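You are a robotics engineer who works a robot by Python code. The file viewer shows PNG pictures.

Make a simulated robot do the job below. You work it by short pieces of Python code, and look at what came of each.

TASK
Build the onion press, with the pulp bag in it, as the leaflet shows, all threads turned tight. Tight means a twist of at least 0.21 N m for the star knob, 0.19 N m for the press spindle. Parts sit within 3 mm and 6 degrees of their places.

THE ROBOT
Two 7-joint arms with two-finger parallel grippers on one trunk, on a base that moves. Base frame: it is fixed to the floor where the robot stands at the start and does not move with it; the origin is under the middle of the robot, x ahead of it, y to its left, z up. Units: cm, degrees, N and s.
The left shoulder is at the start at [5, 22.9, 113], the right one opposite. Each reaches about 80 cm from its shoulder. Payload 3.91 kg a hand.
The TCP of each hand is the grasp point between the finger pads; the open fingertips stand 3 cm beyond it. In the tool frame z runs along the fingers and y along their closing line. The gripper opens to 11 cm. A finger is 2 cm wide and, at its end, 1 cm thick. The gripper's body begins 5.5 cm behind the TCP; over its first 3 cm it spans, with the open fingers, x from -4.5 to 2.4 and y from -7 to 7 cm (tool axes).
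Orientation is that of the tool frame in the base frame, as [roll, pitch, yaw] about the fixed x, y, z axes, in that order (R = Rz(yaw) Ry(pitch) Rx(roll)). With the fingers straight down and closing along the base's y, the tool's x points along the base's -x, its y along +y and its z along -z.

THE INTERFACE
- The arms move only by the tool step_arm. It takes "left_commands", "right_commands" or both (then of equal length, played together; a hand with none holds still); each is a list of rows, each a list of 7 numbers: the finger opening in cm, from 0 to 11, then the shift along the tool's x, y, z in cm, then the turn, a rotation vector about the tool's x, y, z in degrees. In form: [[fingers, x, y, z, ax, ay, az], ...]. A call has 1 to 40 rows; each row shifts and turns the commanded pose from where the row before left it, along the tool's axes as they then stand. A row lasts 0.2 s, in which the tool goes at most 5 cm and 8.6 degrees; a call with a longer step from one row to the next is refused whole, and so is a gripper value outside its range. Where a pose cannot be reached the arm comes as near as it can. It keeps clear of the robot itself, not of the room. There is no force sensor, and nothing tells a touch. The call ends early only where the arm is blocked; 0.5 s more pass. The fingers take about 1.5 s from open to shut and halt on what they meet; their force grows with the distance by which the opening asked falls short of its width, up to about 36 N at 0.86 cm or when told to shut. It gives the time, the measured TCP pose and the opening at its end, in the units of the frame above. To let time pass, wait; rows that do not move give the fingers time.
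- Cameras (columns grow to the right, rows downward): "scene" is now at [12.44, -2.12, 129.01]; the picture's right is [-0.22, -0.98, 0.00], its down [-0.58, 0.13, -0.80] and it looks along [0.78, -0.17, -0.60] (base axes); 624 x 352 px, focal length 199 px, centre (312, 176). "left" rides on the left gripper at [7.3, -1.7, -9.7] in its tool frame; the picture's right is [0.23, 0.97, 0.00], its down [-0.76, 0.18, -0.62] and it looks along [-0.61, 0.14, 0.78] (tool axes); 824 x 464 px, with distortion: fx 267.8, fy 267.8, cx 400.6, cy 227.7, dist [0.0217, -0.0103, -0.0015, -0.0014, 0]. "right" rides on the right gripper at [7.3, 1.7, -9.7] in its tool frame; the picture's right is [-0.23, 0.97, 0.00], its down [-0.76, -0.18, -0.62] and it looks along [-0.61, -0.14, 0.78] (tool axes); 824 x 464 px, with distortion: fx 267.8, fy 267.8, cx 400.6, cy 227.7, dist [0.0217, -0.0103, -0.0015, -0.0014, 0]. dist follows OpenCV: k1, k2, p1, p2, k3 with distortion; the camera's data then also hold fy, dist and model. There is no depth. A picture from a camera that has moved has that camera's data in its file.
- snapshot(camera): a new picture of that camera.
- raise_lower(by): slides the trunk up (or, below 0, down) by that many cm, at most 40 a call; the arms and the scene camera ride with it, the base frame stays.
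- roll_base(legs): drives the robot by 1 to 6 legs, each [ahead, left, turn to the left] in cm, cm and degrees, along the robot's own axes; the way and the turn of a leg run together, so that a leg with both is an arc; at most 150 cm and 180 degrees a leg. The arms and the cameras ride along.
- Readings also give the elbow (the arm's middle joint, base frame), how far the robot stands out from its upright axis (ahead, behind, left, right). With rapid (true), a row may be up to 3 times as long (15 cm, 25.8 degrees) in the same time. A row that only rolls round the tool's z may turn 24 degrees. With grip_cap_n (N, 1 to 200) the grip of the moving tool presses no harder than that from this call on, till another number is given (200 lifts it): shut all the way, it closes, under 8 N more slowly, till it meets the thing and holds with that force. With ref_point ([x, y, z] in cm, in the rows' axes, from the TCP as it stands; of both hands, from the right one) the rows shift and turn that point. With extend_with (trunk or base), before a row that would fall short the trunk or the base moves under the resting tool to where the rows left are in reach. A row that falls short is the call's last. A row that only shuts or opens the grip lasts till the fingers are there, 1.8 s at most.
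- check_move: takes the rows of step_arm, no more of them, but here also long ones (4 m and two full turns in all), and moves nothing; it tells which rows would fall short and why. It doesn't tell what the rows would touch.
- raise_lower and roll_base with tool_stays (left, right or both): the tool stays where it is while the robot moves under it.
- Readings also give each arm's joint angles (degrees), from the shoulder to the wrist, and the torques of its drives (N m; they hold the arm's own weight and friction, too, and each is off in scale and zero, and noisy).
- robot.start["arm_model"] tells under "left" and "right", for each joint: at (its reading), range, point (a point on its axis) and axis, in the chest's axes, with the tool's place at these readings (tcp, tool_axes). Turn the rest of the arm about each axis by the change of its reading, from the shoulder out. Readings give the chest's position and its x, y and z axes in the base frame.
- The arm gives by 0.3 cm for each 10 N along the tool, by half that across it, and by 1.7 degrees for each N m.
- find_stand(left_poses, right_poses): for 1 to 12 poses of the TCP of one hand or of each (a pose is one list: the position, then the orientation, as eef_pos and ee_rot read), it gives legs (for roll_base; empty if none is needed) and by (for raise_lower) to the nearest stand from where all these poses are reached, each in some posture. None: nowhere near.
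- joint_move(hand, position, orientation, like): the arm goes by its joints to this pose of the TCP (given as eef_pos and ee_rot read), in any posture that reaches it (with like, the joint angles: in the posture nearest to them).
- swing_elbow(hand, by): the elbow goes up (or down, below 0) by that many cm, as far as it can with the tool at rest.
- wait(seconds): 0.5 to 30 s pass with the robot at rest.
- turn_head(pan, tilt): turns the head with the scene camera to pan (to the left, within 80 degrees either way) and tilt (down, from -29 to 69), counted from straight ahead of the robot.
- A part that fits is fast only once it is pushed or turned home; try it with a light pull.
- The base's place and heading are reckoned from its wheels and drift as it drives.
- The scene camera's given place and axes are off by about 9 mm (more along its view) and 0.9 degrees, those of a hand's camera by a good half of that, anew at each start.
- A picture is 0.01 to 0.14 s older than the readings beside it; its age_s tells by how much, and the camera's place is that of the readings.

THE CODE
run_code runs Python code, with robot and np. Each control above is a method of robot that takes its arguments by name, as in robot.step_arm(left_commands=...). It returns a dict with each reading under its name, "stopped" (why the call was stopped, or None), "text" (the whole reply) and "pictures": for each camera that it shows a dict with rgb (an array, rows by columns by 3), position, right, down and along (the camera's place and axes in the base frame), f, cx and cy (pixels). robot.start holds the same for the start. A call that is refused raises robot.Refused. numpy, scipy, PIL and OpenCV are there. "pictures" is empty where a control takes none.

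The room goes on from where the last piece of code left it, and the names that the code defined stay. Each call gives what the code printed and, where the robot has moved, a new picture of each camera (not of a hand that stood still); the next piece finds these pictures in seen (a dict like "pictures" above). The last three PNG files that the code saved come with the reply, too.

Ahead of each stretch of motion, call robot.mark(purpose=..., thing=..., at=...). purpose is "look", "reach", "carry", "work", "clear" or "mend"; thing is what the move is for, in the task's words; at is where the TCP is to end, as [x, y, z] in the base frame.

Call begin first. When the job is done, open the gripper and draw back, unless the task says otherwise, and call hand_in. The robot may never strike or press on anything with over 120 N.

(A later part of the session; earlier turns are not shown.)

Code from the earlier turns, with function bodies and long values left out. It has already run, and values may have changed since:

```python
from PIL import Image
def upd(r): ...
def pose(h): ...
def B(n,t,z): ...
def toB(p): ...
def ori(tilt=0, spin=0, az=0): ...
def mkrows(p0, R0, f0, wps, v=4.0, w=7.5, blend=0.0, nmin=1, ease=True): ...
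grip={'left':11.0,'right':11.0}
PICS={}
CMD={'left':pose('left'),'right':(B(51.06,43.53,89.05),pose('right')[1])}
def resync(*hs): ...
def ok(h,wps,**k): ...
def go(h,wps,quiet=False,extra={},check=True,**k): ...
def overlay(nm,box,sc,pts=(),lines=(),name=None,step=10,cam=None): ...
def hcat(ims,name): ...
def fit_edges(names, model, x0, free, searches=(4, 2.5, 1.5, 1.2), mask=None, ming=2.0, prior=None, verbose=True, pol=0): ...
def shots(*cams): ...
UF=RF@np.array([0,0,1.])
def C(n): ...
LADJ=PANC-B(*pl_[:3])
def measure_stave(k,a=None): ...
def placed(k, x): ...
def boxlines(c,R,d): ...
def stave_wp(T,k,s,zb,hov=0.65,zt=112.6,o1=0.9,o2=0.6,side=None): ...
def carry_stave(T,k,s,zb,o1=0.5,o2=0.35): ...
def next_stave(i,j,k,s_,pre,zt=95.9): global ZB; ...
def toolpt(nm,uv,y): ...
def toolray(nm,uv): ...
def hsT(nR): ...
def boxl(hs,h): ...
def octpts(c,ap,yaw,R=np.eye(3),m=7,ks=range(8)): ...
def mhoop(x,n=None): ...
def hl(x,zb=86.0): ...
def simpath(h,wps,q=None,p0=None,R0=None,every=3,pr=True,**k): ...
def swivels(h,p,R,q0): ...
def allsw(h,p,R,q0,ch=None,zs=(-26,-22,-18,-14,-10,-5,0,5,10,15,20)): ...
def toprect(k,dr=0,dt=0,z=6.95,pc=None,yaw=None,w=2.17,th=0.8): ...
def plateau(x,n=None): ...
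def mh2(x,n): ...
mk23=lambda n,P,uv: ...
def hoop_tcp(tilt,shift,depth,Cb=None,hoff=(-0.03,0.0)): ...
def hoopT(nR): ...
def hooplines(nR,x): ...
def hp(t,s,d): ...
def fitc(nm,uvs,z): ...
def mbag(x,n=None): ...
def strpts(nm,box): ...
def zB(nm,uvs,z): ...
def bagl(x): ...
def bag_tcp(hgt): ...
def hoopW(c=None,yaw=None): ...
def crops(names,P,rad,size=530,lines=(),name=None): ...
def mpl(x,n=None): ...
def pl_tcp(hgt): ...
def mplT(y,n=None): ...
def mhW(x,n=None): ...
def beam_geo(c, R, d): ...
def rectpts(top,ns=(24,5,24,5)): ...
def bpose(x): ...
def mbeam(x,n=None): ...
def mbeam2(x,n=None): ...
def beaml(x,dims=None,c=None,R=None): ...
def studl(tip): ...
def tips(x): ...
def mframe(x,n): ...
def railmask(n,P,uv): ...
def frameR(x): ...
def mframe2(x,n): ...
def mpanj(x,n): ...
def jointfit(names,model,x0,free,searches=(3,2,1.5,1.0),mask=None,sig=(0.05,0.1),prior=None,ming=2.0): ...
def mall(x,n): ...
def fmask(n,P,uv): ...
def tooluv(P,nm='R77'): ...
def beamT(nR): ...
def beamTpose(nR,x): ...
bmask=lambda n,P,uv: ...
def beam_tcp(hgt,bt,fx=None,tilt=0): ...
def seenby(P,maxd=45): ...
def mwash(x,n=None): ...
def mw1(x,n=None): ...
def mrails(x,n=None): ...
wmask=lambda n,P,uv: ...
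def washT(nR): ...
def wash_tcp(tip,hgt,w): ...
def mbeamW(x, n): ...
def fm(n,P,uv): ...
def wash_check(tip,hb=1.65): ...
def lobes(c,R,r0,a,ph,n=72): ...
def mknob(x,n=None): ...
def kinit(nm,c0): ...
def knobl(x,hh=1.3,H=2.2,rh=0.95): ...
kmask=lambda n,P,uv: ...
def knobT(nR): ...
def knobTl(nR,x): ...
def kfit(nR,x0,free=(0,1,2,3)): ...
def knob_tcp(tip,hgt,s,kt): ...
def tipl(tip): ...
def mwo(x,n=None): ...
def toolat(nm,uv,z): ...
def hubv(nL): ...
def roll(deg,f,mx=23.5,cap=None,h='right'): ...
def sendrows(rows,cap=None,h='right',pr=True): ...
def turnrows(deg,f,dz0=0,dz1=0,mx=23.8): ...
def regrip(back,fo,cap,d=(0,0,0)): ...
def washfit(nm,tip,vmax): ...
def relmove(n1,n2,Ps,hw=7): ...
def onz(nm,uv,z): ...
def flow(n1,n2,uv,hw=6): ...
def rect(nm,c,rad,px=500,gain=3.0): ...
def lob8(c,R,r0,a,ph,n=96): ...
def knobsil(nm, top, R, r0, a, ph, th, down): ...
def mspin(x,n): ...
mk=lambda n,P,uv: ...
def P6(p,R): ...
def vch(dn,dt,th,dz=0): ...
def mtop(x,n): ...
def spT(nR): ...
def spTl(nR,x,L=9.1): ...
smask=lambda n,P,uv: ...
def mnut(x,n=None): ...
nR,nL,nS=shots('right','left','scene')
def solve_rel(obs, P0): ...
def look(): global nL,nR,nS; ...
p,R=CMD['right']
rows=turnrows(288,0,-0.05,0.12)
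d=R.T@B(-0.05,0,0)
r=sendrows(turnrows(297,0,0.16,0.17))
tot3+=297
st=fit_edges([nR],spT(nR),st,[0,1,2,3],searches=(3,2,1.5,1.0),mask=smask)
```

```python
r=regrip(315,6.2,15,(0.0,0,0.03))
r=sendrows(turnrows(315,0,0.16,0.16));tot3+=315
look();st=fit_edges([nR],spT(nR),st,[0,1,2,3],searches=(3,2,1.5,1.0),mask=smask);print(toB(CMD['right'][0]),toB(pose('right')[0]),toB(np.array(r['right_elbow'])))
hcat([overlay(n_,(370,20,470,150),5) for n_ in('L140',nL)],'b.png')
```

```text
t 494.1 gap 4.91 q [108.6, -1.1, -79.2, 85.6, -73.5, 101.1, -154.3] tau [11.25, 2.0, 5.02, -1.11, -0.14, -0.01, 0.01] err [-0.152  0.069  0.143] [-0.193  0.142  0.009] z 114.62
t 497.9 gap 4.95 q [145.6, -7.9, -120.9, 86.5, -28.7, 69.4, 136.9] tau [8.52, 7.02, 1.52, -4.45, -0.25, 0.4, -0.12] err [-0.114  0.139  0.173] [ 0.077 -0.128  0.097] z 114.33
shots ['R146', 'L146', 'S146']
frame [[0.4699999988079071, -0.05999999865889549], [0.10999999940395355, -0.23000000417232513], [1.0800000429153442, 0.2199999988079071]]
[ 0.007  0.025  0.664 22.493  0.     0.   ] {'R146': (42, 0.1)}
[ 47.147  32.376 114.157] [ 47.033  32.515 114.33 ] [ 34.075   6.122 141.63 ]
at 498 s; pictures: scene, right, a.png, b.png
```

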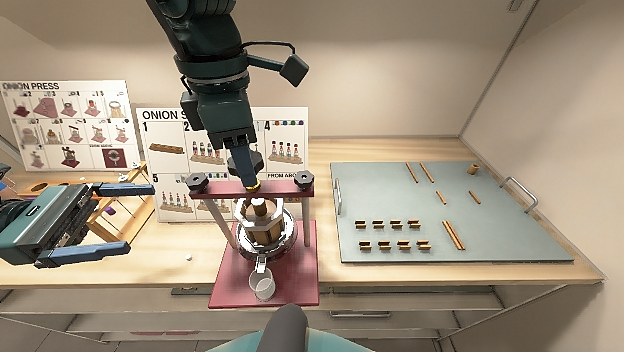

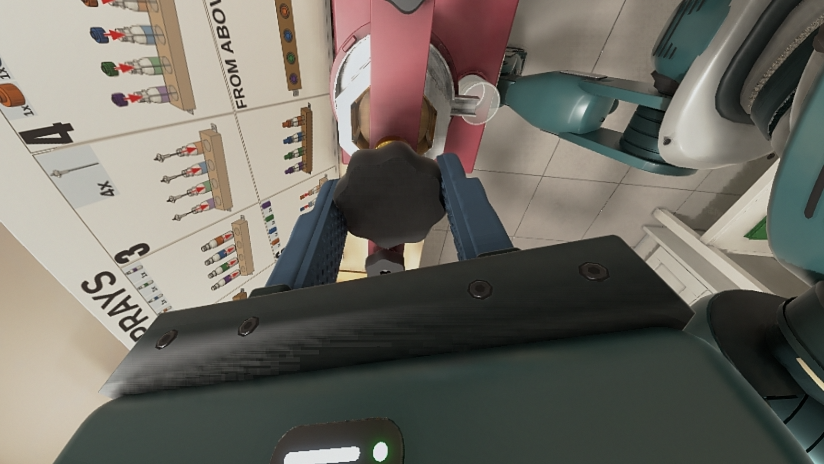

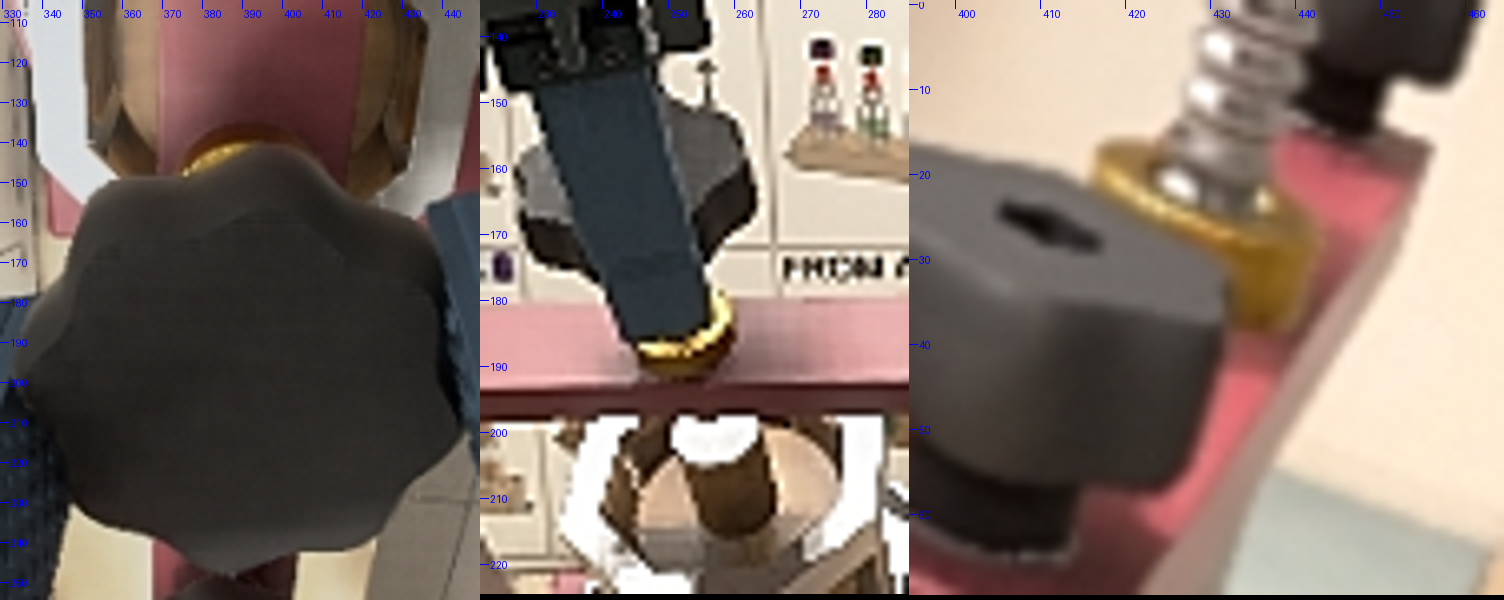

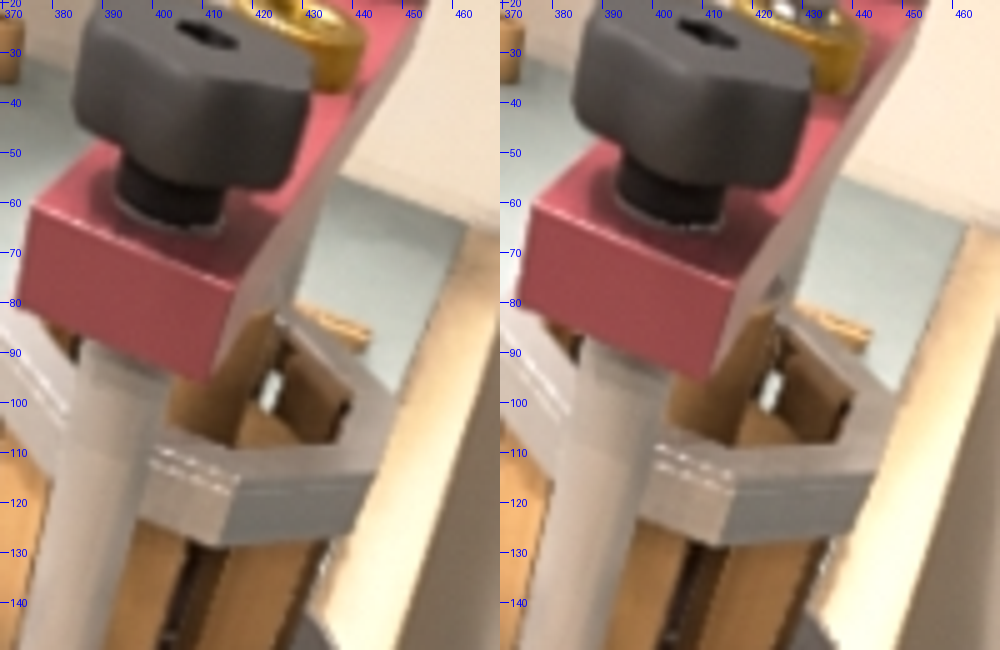

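```python
r=regrip(315,6.2,18,(0.0,0,0.03))
done=0
while done<315:
    r=sendrows(turnrows(105,0,0.055,0.055));tot3+=105;done+=105
    if r['right_joint torques'][6]>0.12: break
print(tot3,done)
look();print(toB(CMD['right'][0]),toB(pose('right')[0]))
```

```text
t 502.9 gap 4.95 q [107.7, -1.0, -78.9, 86.3, -74.3, 101.3, -153.6] tau [11.45, 1.82, 4.51, -1.08, -0.06, 0.08, 0.02] err [-0.128 -0.006  0.163] [-0.192  0.045  0.112] z 114.35
t 504.5 gap 4.95 q [116.7, 0.0, -89.0, 86.5, -65.1, 92.0, -51.7] tau [11.19, 5.22, 3.57, -2.51, -0.42, 0.76, -0.03] err [-0.132 -0.006  0.213] [-0.168  0.114  0.29 ] z 114.29
t 506.0 gap 4.95 q [128.4, -1.2, -102.0, 86.4, -52.4, 81.7, 46.8] tau [10.4, 5.83, 3.1, -2.07, 0.13, 0.94, 0.03] err [-0.036  0.062  0.173] [-0.041  0.174  0.017] z 114.14
t 508.0 gap 4.95 q [144.6, -7.4, -120.1, 86.7, -30.2, 69.6, 137.9] tau [8.97, 5.69, 1.94, -4.82, -0.17, 0.0, -0.06] err [-0.062  0.018  0.193] [ 0.177 -0.028  0.094] z 114.05
1215 315
shots ['R147', 'L147', 'S147']
frame [[-0.5899999737739563, -0.20000000298023224], [-0.25, 0.03999999910593033], [-0.8199999928474426, -0.25]]
[ 47.158  32.376 113.857] [ 47.096  32.394 114.05 ]
at 508 s; pictures: scene, right, a.png
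```

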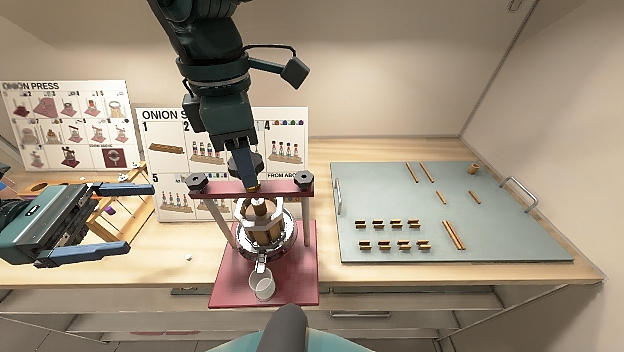

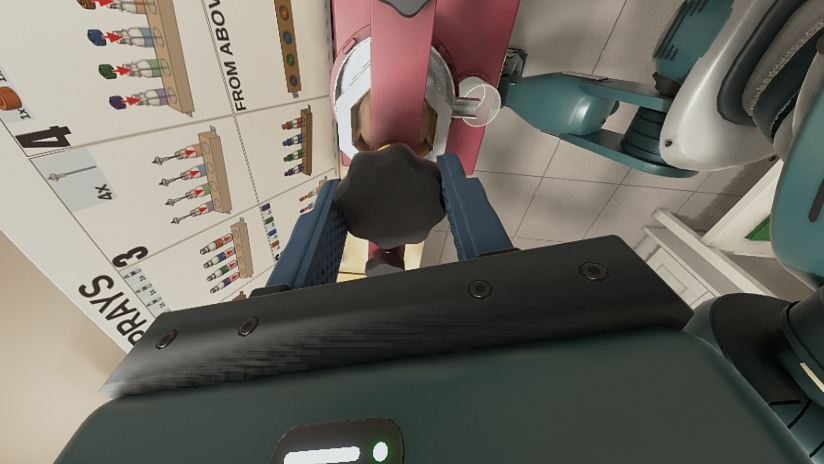

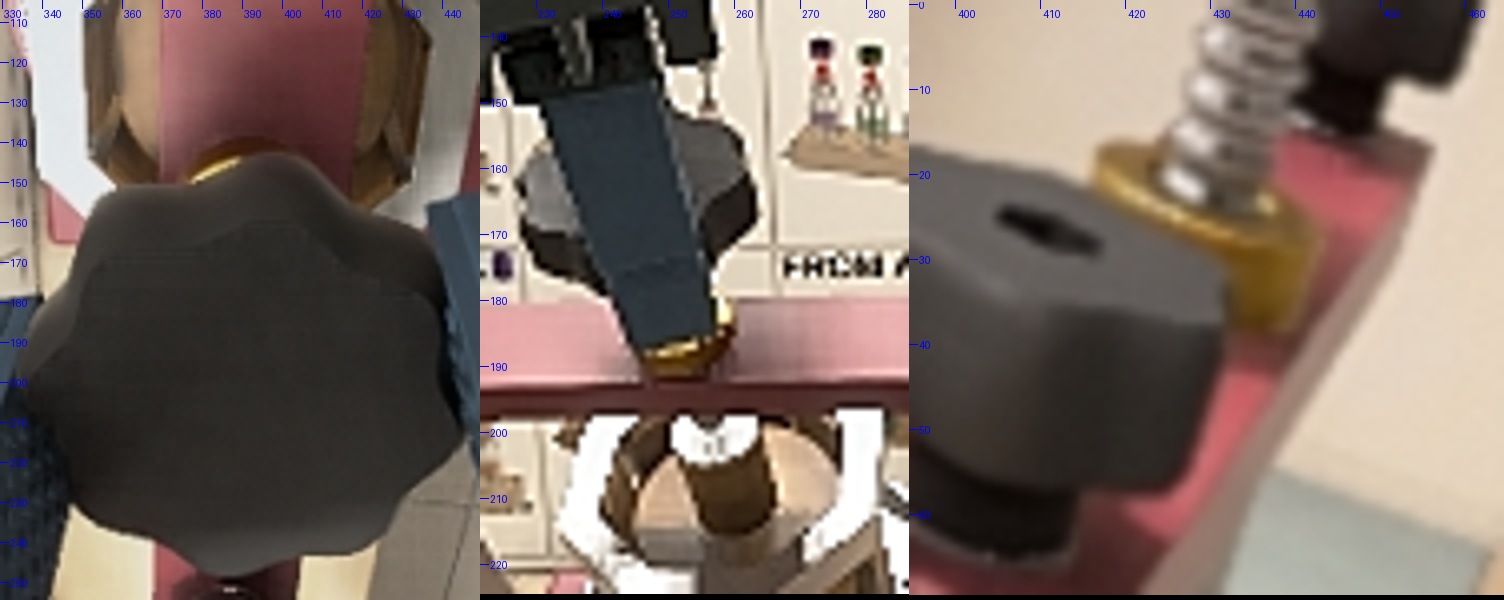

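```python
r=regrip(315,6.2,18,(-0.02,0,0.15))
done=0
while done<315:
    r=sendrows(turnrows(105,0,0.04,0.045));tot3+=105;done+=105
    if r['right_joint torques'][6]>0.12: break
print(tot3,done)
look();print(toB(CMD['right'][0]),toB(pose('right')[0]))
```

```text
t 512.8 gap 4.95 q [107.2, -1.0, -78.9, 86.4, -74.8, 101.1, -153.8] tau [10.83, 1.88, 5.08, -1.27, -0.11, 0.03, -0.02] err [-0.062  0.075 -0.007] [-0.293 -0.157  0.017] z 114.0
t 514.8 gap 4.95 q [116.2, -0.1, -88.7, 86.7, -65.9, 92.3, -51.6] tau [11.43, 3.48, 5.62, -2.74, -0.23, -0.03, -0.1] err [-0.119  0.034  0.038] [-0.272 -0.081  0.085] z 113.96
t 516.9 gap 4.95 q [128.3, -1.3, -102.2, 86.7, -52.5, 81.4, 46.6] tau [12.68, 7.02, 5.72, -5.43, -0.24, -0.1, 0.1] err [-0.048 -0.034  0.023] [-0.131  0.081 -0.384] z 113.86
t 519.3 gap 4.95 q [144.0, -7.1, -119.3, 86.5, -31.1, 70.1, 138.6] tau [7.11, 4.54, 1.76, -3.7, -0.1, -0.2, 0.03] err [-0.064 -0.016  0.298] [ 0.077 -0.028  0.094] z 114.05
1530 315
shots ['R148', 'L148', 'S148']
frame [[-0.3799999952316284, 0.1599999964237213], [-0.27000001072883606, 0.20999999344348907], [-0.7900000214576721, -0.12999999523162842]]
[ 47.146  32.377 113.752] [ 47.082  32.361 114.05 ]
at 519 s; pictures: scene, a.png
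```

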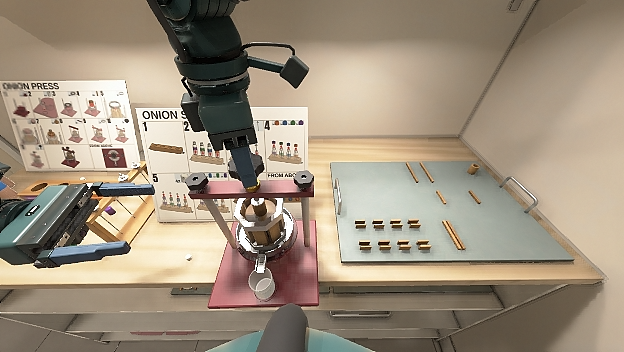

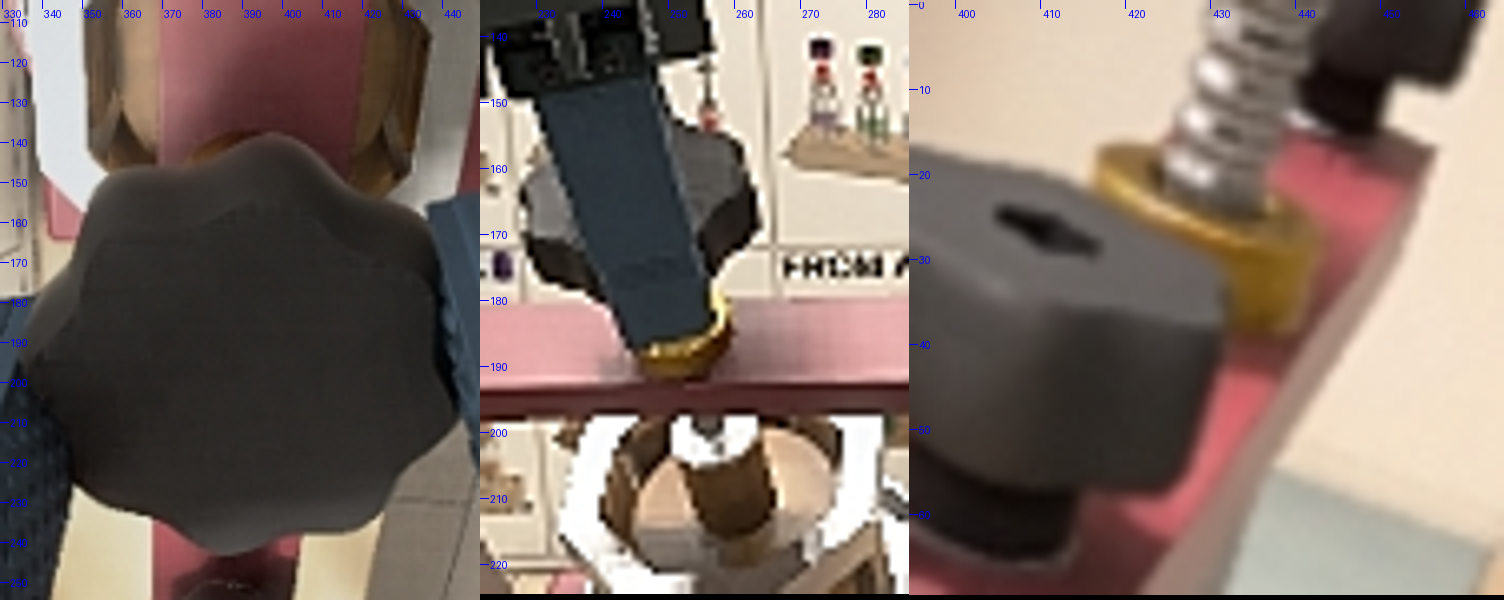

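```python
for k in range(143,149):
    n_='R%d'%k
    x=fit_edges([n_],spT(n_),[0.05,0.025,0.6,22.4,0,0],[0,1,2,3],searches=(6,4,3,2,1.5,1.0),mask=smask,verbose=False)
    p_,R_=PICS[n_]['tcp'];print(n_,x.round(2),toB(p_).round(2),'top',toB(p_+R_@x[:3]).round(2))
hcat([overlay('S%d'%k,(222,140,282,225),5.5) for k in (145,146,147,148)],'a.png')
hcat([overlay('S%d'%k,(240,190,275,225),11) for k in (145,146,147,148)],'b.png')
hcat([overlay('L%d'%k,(395,70,450,125),7) for k in (145,146,147,148)],'c.png')
```

```text
R143 [ 0.03  0.03  0.64 22.19  0.    0.  ] [ 47.13  32.47 115.28] top [ 47.11  32.46 114.65]
R144 [ 0.06  0.03  0.6  22.21  0.    0.  ] [ 47.03  32.38 114.89] top [ 47.08  32.32 114.29]
R145 [ 0.01  0.03  0.67 22.36  0.    0.  ] [ 47.05  32.45 114.56] top [ 47.04  32.43 113.89]
R146 [ 0.01  0.02  0.66 22.42  0.    0.  ] [ 47.08  32.42 114.28] top [ 47.08  32.41 113.62]
R147 [-0.11  0.02  0.71 22.48  0.    0.  ] [ 47.11  32.39 114.  ] top [ 47.08  32.49 113.29]
R148 [-0.05  0.03  1.08 22.32  0.    0.  ] [ 47.07  32.39 114.1 ] top [ 47.06  32.43 113.02]
at 519 s; pictures: a.png, b.png, c.png
```

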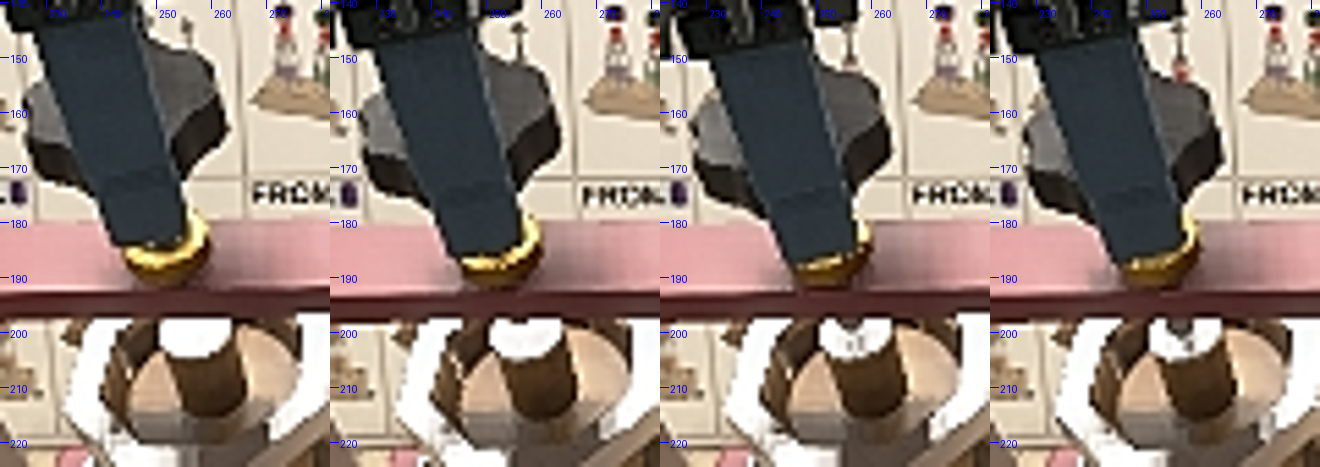

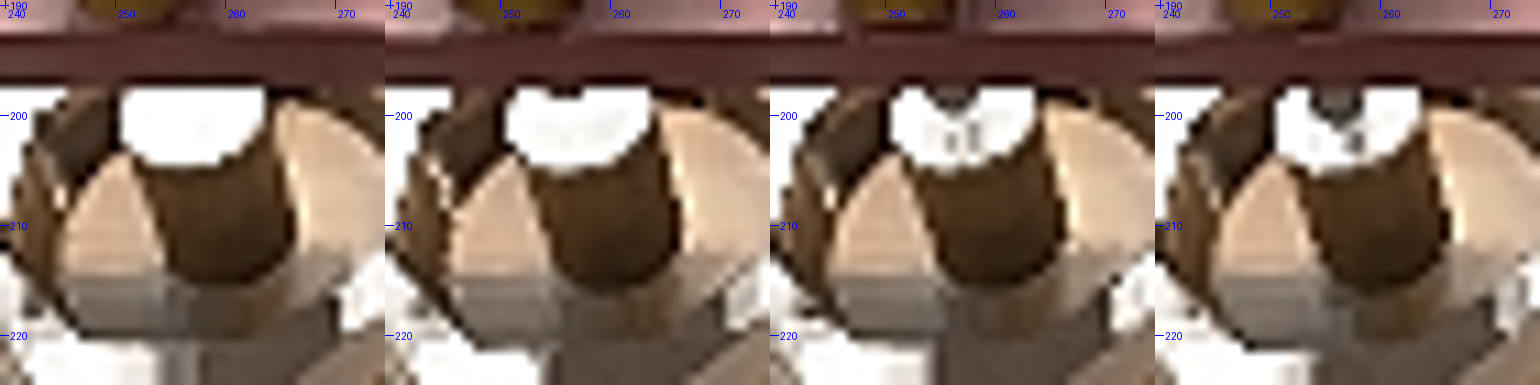

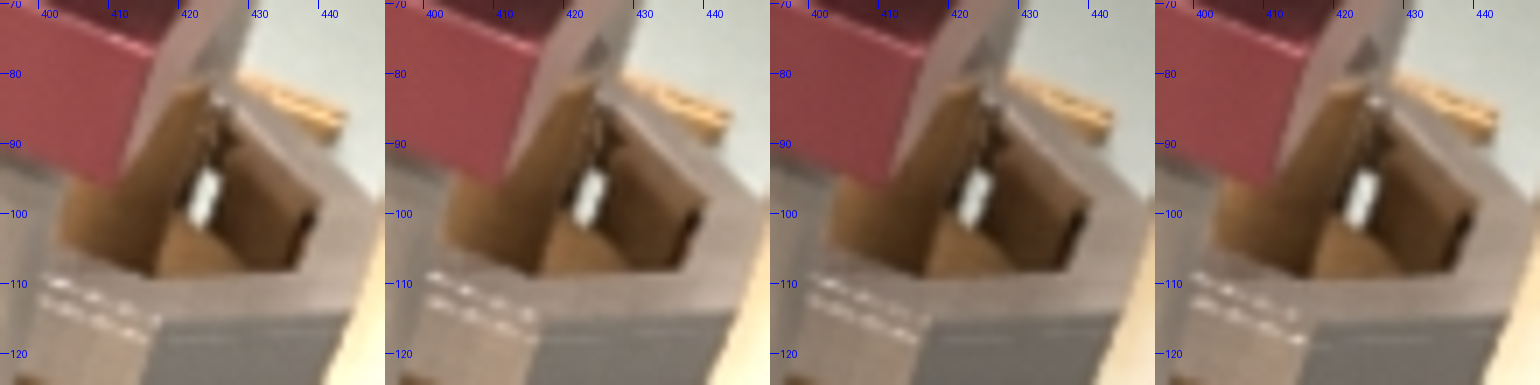

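```python
r=regrip(315,6.2,18,(0.0,0,-0.13))
done=0;tq=0
while done<315:
    stp=min(63 if tq<0.12 else (32 if tq<0.24 else 16),315-done)
    r=sendrows(turnrows(stp,0,stp/1800,stp/1800));tot3+=stp;done+=stp;tq=r['right_joint torques'][6]
    if tq>0.33: break
print(tot3,done)
look();print(toB(CMD['right'][0]),toB(pose('right')[0]))
hcat([overlay(n_,(240,190,275,225),11) for n_ in ('S148',nS)]+[overlay(n_,(395,70,450,125),7) for n_ in ('L148',nL)],'b.png')
```

```text
t 524.1 gap 4.95 q [107.0, -1.2, -79.3, 86.7, -75.3, 101.0, -153.6] tau [10.98, 2.19, 4.91, -0.96, -0.12, -0.05, -0.03] err [-0.056 -0.004  0.258] [ 0.107 -0.057  0.015] z 113.88
t 525.4 gap 5.28 q [111.6, -0.3, -84.3, 87.0, -70.5, 96.2, -92.9] tau [10.69, 3.3, 4.61, -2.36, -0.35, 0.03, 0.7] err [-0.131  0.003  0.148] [-0.002 -0.098 -0.899] z 113.7
1593 63
shots ['R149', 'L149', 'S149']
frame [[0.17000000178813934, 0.05999999865889549], [-0.20999999344348907, -0.05000000074505806], [0.10999999940395355, -0.0]]
[ 47.148  32.377 113.552] [ 47.017  32.379 113.7  ]
at 525 s; pictures: scene, right, a.png, b.png
```

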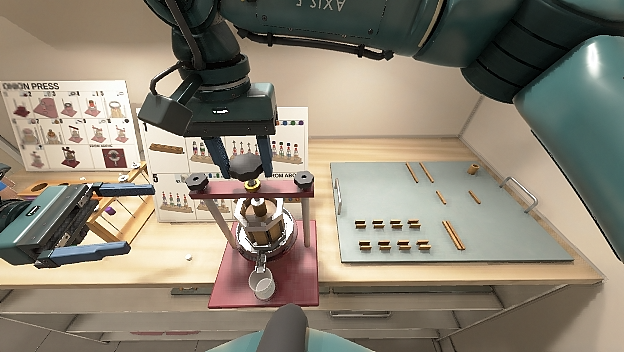

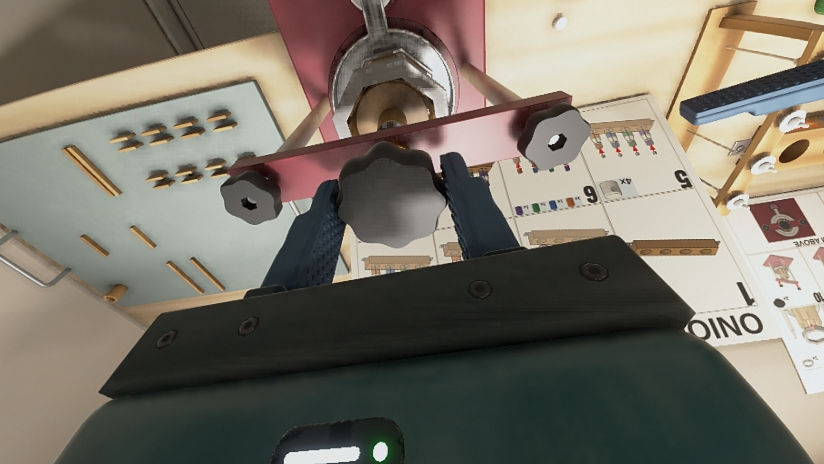

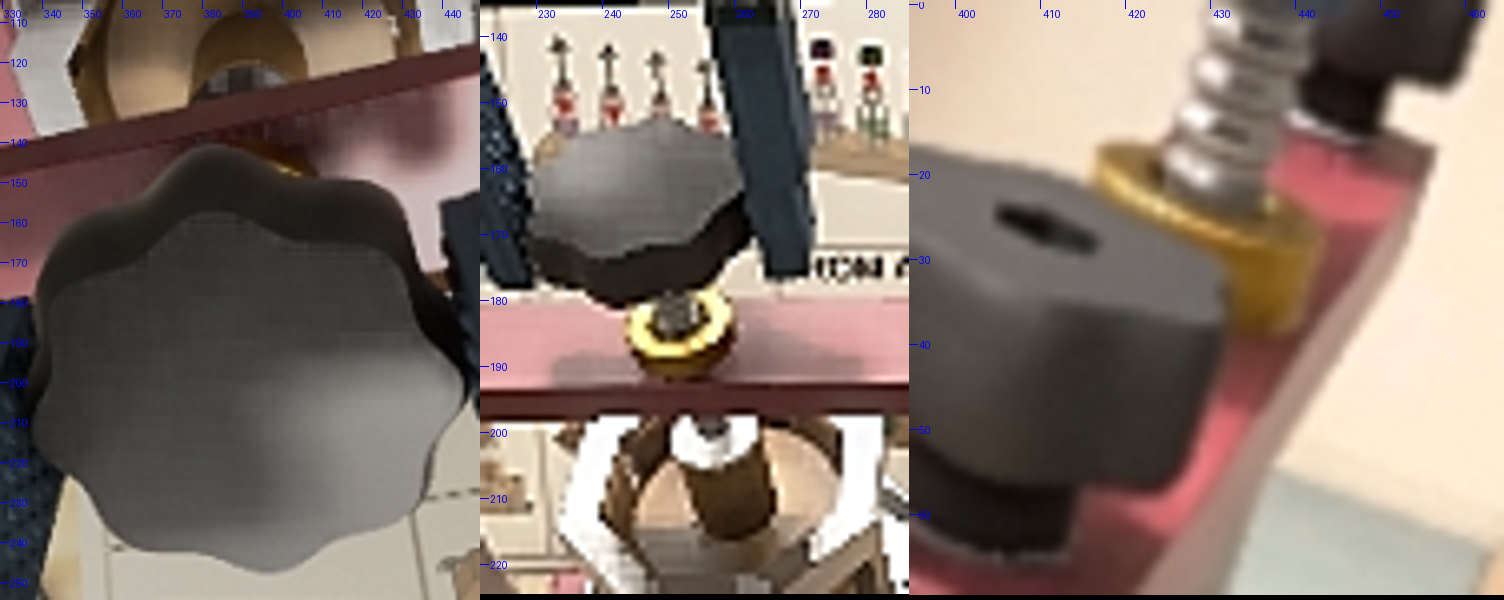

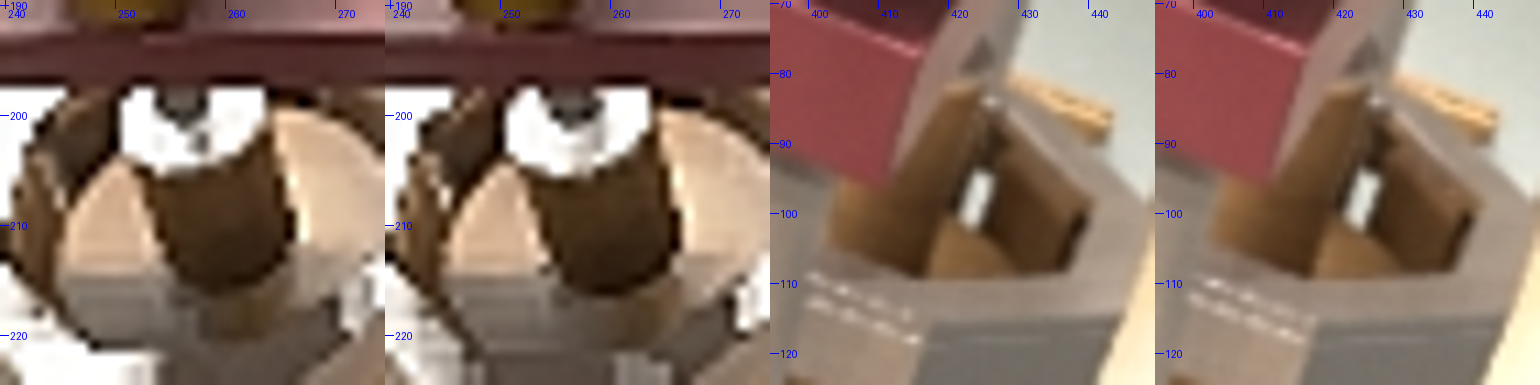

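```python
robot.mark(purpose='clear',thing='press spindle',at=[float(x) for x in B(36,8,120)])
r=sendrows([[6.8,0,0,0,0,0,0]])
nR,nL,nS=shots('right','left','scene');PICS[nL]['adj']=LADJ
for n_ in('R149',nR):
    x=fit_edges([n_],spT(n_),[0.05,0.025,0.7,7,0,0],[0,1,2,3],searches=(6,4,3,2,1.5,1.0),mask=smask,verbose=False)
    p_,R_=PICS[n_]['tcp'];print(n_,x.round(2),toB(p_).round(2),'top',toB(p_+R_@x[:3]).round(2))
p,R=CMD['right'];pl,Rl=CMD['left']
wr=[(p+UF*5,R,7.5),(B(43,24,121),ori(0,345),9),(B(38,8,119),ori(0,315),10)]
wl=[(pl+B(-10,5,3),Rl,10.85)]
o=simpath('right',wr,blend=1,every=2);o=simpath('left',wl);print(ok('right',wr,blend=1),ok('left',wl))
```

```text
t 526.0 gap 6.79 q [111.6, -0.4, -84.4, 86.9, -70.5, 96.2, -92.1] tau [11.24, 3.12, 4.81, -1.53, -0.02, -0.11, -0.02] err [-0.076 -0.018  0.148] [ 0.127 -0.098  0.001] z 113.7
shots ['R150', 'L150', 'S150']
R149 [-0.01  0.01  0.67  6.17  0.    0.  ] [ 47.06  32.37 113.72] top [ 47.09  32.39 113.05]
R150 [0.06 0.05 0.64 4.81 0.   0.  ] [ 47.12  32.37 113.73] top [ 47.07  32.42 113.09]
0 [ 47.1  32.4 115.6] q [113.  -1. -83.  85. -69.  98. -93.] e 0.0 el [ 44.3   2.8 129.5]
2 [ 45.5  29.3 119.4] q [117.   4. -80.  89. -64. 101. -86.] e 0.0 el [ 43.5   0.1 131.5]
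4 [ 42.7  22.9 120.6] q [120.  16. -79. 101. -57. 102. -71.] e 0.0 el [ 42.2  -6.3 132.5]
6 [ 40.5  16.  120. ] q [122.  30. -79. 114. -53. 101. -58.] e 0.0 el [ 39.7 -13.3 132. ]
8 [ 38.6   9.9 119.2] q [123.  42. -80. 123. -50. 102. -50.] e 0.0 el [ 36.2 -19.1 130.7]
9 [ 38.   8. 119.] q [124.  47. -79. 126. -50. 103. -48.] e 0.0 el [ 34.9 -20.8 130.1]
0 [ 41.3  53.9 106.1] q [ 127.  115. -130.  119.  -29.   67.  -82.] e 0.0 el [  6.5  74.6 109.1]
3 [ 33.8  57.7 108.3] q [ 121.  130. -113.  122.  -29.   83.  -77.] e 0.0 el [ -0.2  70.8 106.9]
4 [ 32.6  58.3 108.7] q [ 120.  132. -111.  122.  -29.   86.  -77.] e 0.0 el [ -1.1  70.1 106.8]
True True
at 526 s; pictures: scene, right
```

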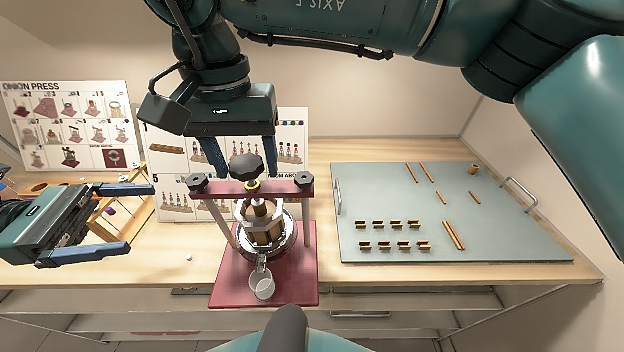

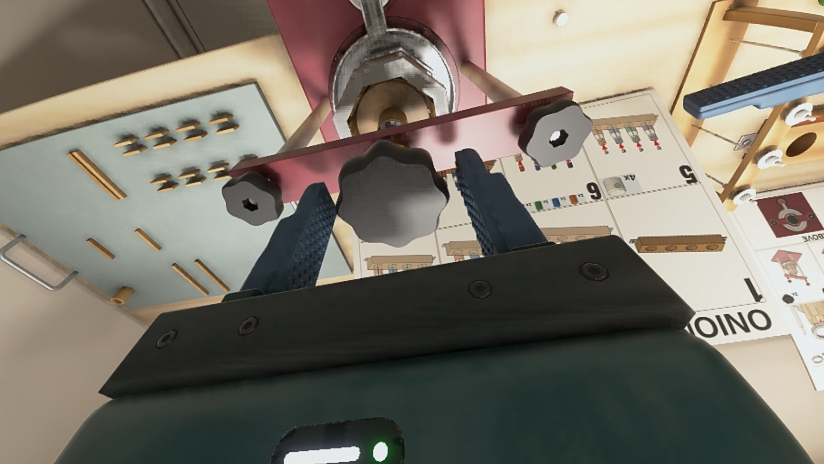

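```python
c=C('S150')
def ray(nm,uv):
    c=C(nm);d=c['along']+c['right']*(uv[0]-c['cx'])/c['f']+c['down']*(uv[1]-c['cy'])/c['f'];return c['position'],d/np.linalg.norm(d)
o,d=ray('S150',(70,158));P=o+d*((87-o[2])/d[2]);print(toB(P))
L_=seenby(P+np.array([0,0,2]),70)
```

```text
[ 82.354 113.551  87.   ]
(np.float64(32.9), 'L5', array([505.,   2.]), array([ 62.2, 104.2, 113.2]))
(np.float64(37.2), 'L6', array([463., 151.]), array([ 55.5, 101.7, 112. ]))
at 526 s; pictures: none, as the robot has not moved
```

```python
im=Image.fromarray(PICS['L6']['rgb'].astype(np.uint8));im.resize((1648,928),Image.LANCZOS).save('a.png')
```

```text
at 526 s; pictures: a.png
```

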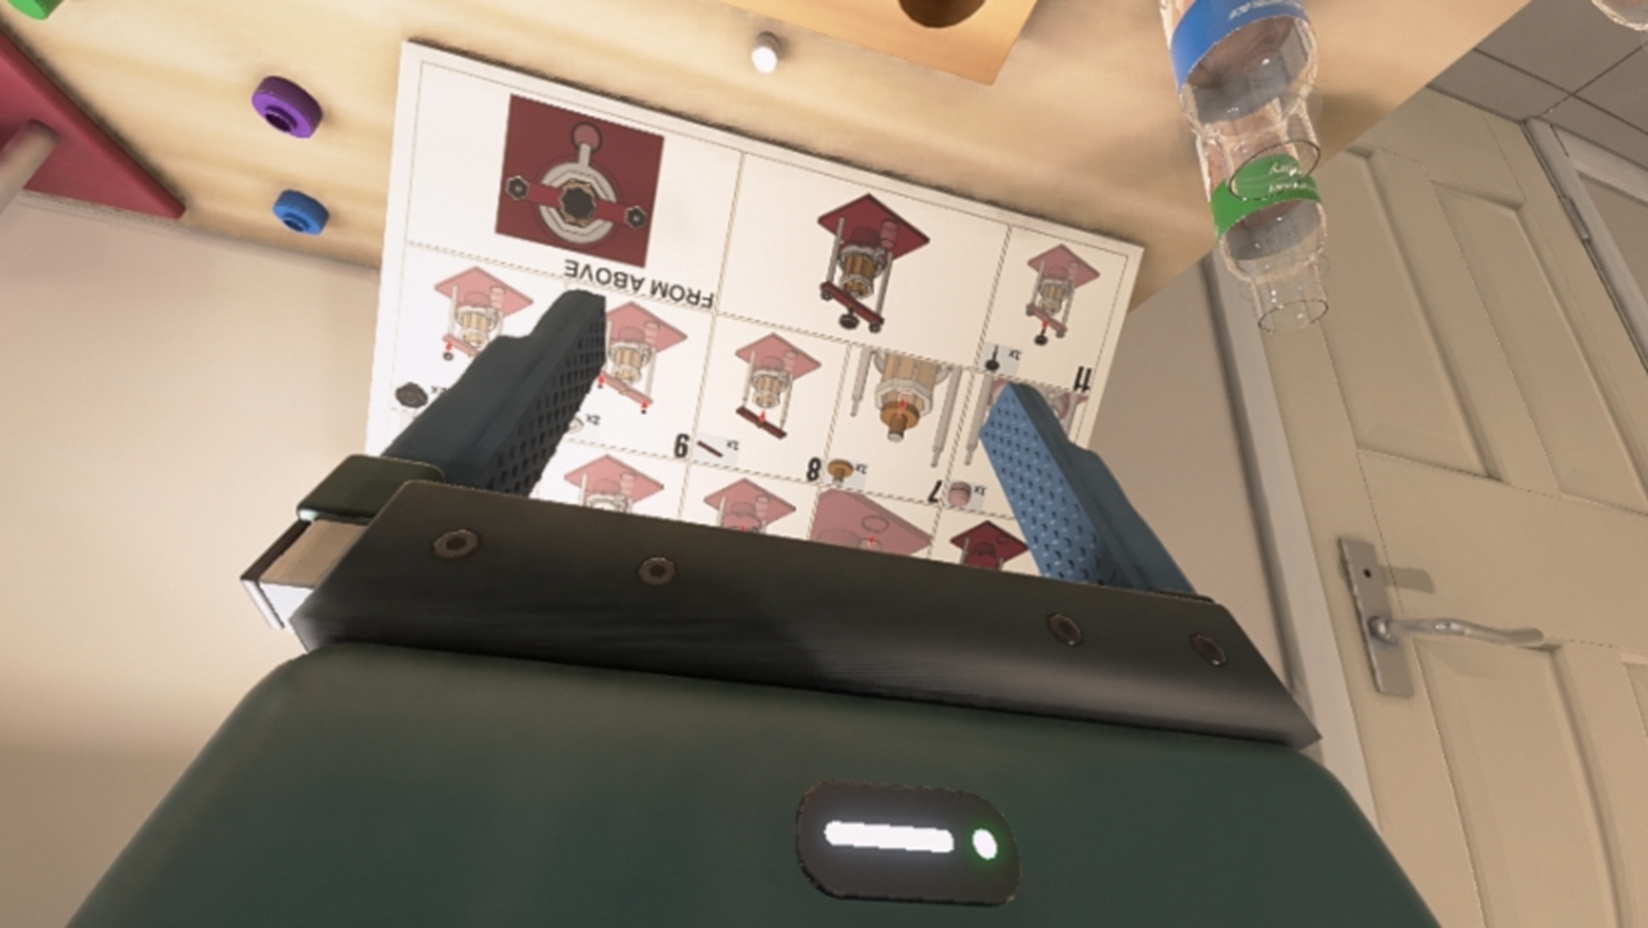

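```python
wr=[(p+UF*5.5,R,7.5),(B(43,23,121),ori(0,350),9),(B(41,12,120),ori(0,335),10)]
wl=[(pl+B(-8,4,2),Rl,10.85)]
rr=mkrows(*CMD['right'],grip['right'],wr,blend=1);rl=mkrows(*CMD['left'],grip['left'],wl,nmin=len(rr))
print(len(rr),len(rl),robot.check_move(right_commands=rr,left_commands=rl)['text'])
robot.mark(purpose='clear',thing='onion press',at=[float(x) for x in wr[-1][0]])
r=upd(robot.step_arm(right_commands=rr,left_commands=rl));print(r['stopped'],r['time'],r['right_finger_gap'],r['left_finger_gap']);resync();grip['right']=10
nR,nL,nS=shots('right','left','scene')
hcat([overlay(nS,(175,135,335,320),5)],'a.png')
hcat([overlay(nL,(250,0,520,300),3)],'b.png')
```

```text
9 9 every row is in reach
None 528.3 10.03 10.85
shots ['R151', 'L151', 'S151']
at 528 s; pictures: scene, right, left, a.png, b.png
```

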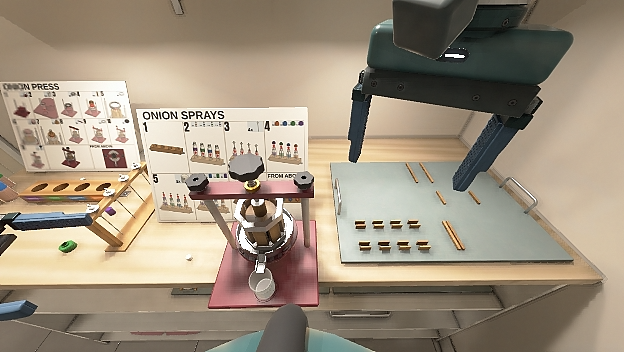

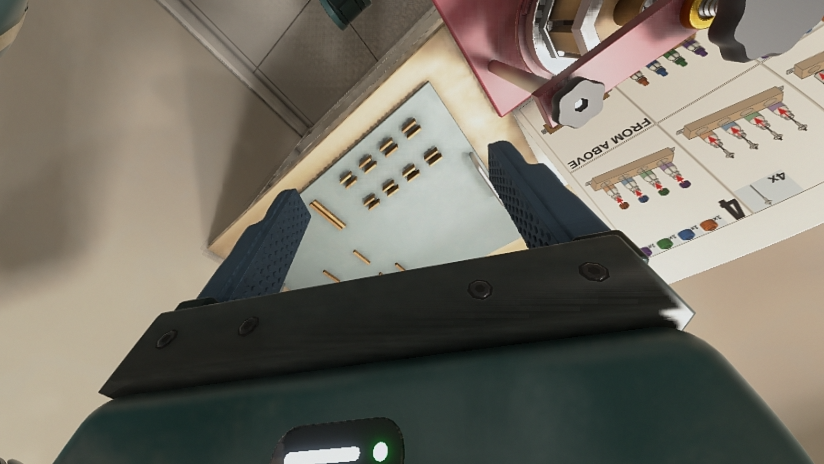

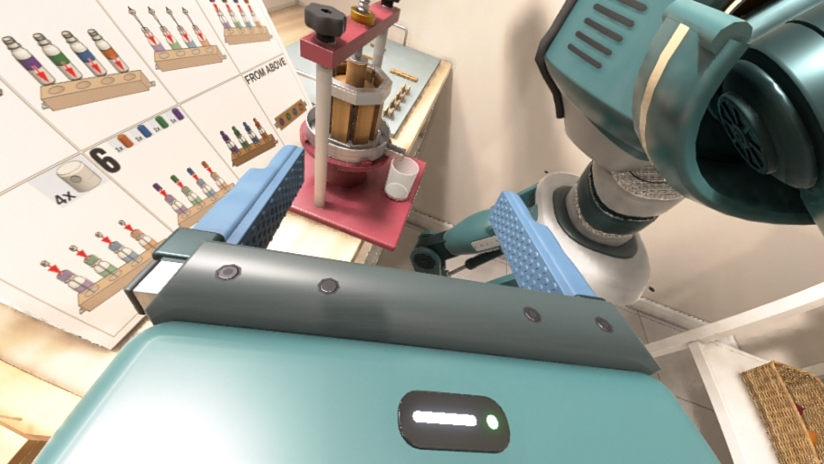

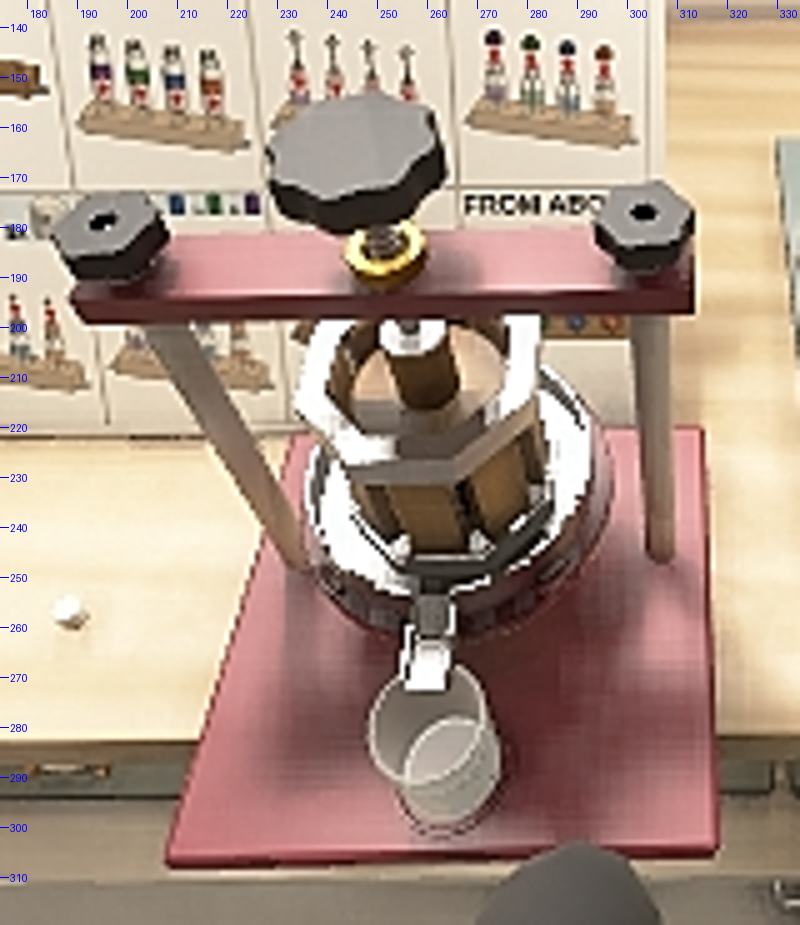

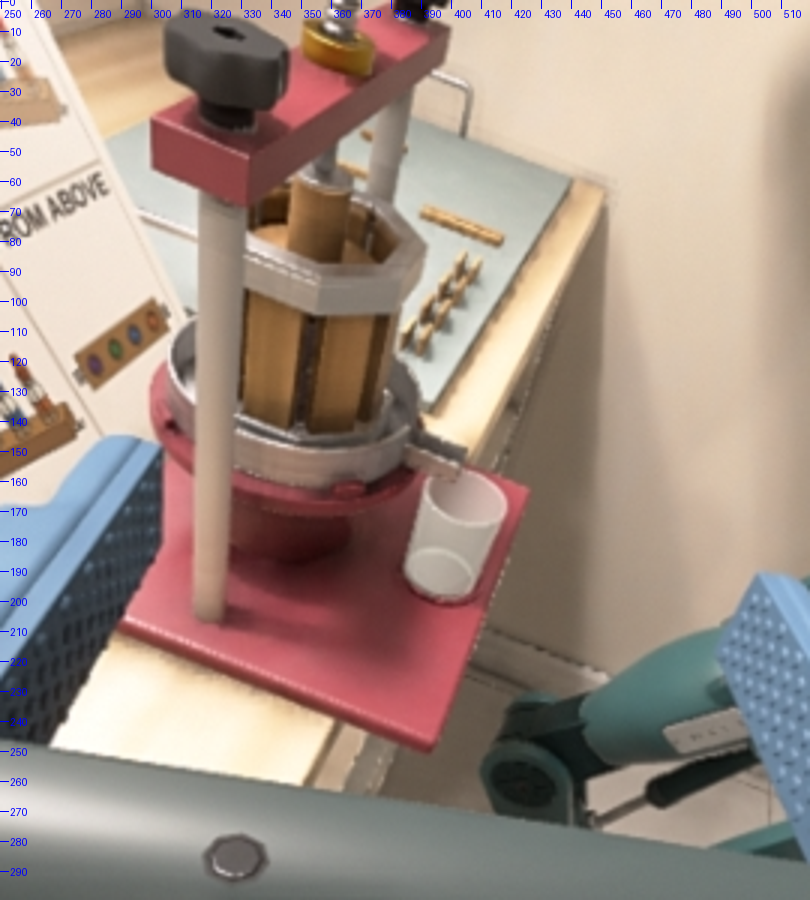

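```python
Ls=[n for n in PICS if n[0]=='L' and PICS[n]['stand'] in(7,9)];print(Ls)
sel=['L109' if 'L109' in PICS else Ls[0],'L124','L140','L150']
hcat([overlay(n_,(415,160,485,240),6) for n_ in sel],'a.png')
hcat([overlay(n_,(335,80,450,205),3.7) for n_ in sel],'b.png')
hcat([overlay(n_,(240,255,285,310),9) for n_ in ('S124','S140','S150','S151')],'c.png')
```

```text
['L63', 'L66', 'L67', 'L68', 'L69', 'L71', 'L72', 'L75', 'L76', 'L77', 'L78', 'L80', 'L81', 'L82', 'L83', 'L84', 'L91', 'L92', 'L93', 'L94', 'L97', 'L98', 'L99', 'L105', 'L109', 'L110', 'L111', 'L112', 'L113', 'L114', 'L115', 'L116', 'L117', 'L118', 'L119', 'L120', 'L121', 'L122', 'L124', 'L126', 'L127', 'L128', 'L129', 'L130', 'L131', 'L132', 'L133', 'L140', 'L141', 'L142', 'L143', 'L144', 'L145', 'L146', 'L147', 'L148', 'L149', 'L150', 'L151']
at 528 s; pictures: a.png, b.png, c.png
```

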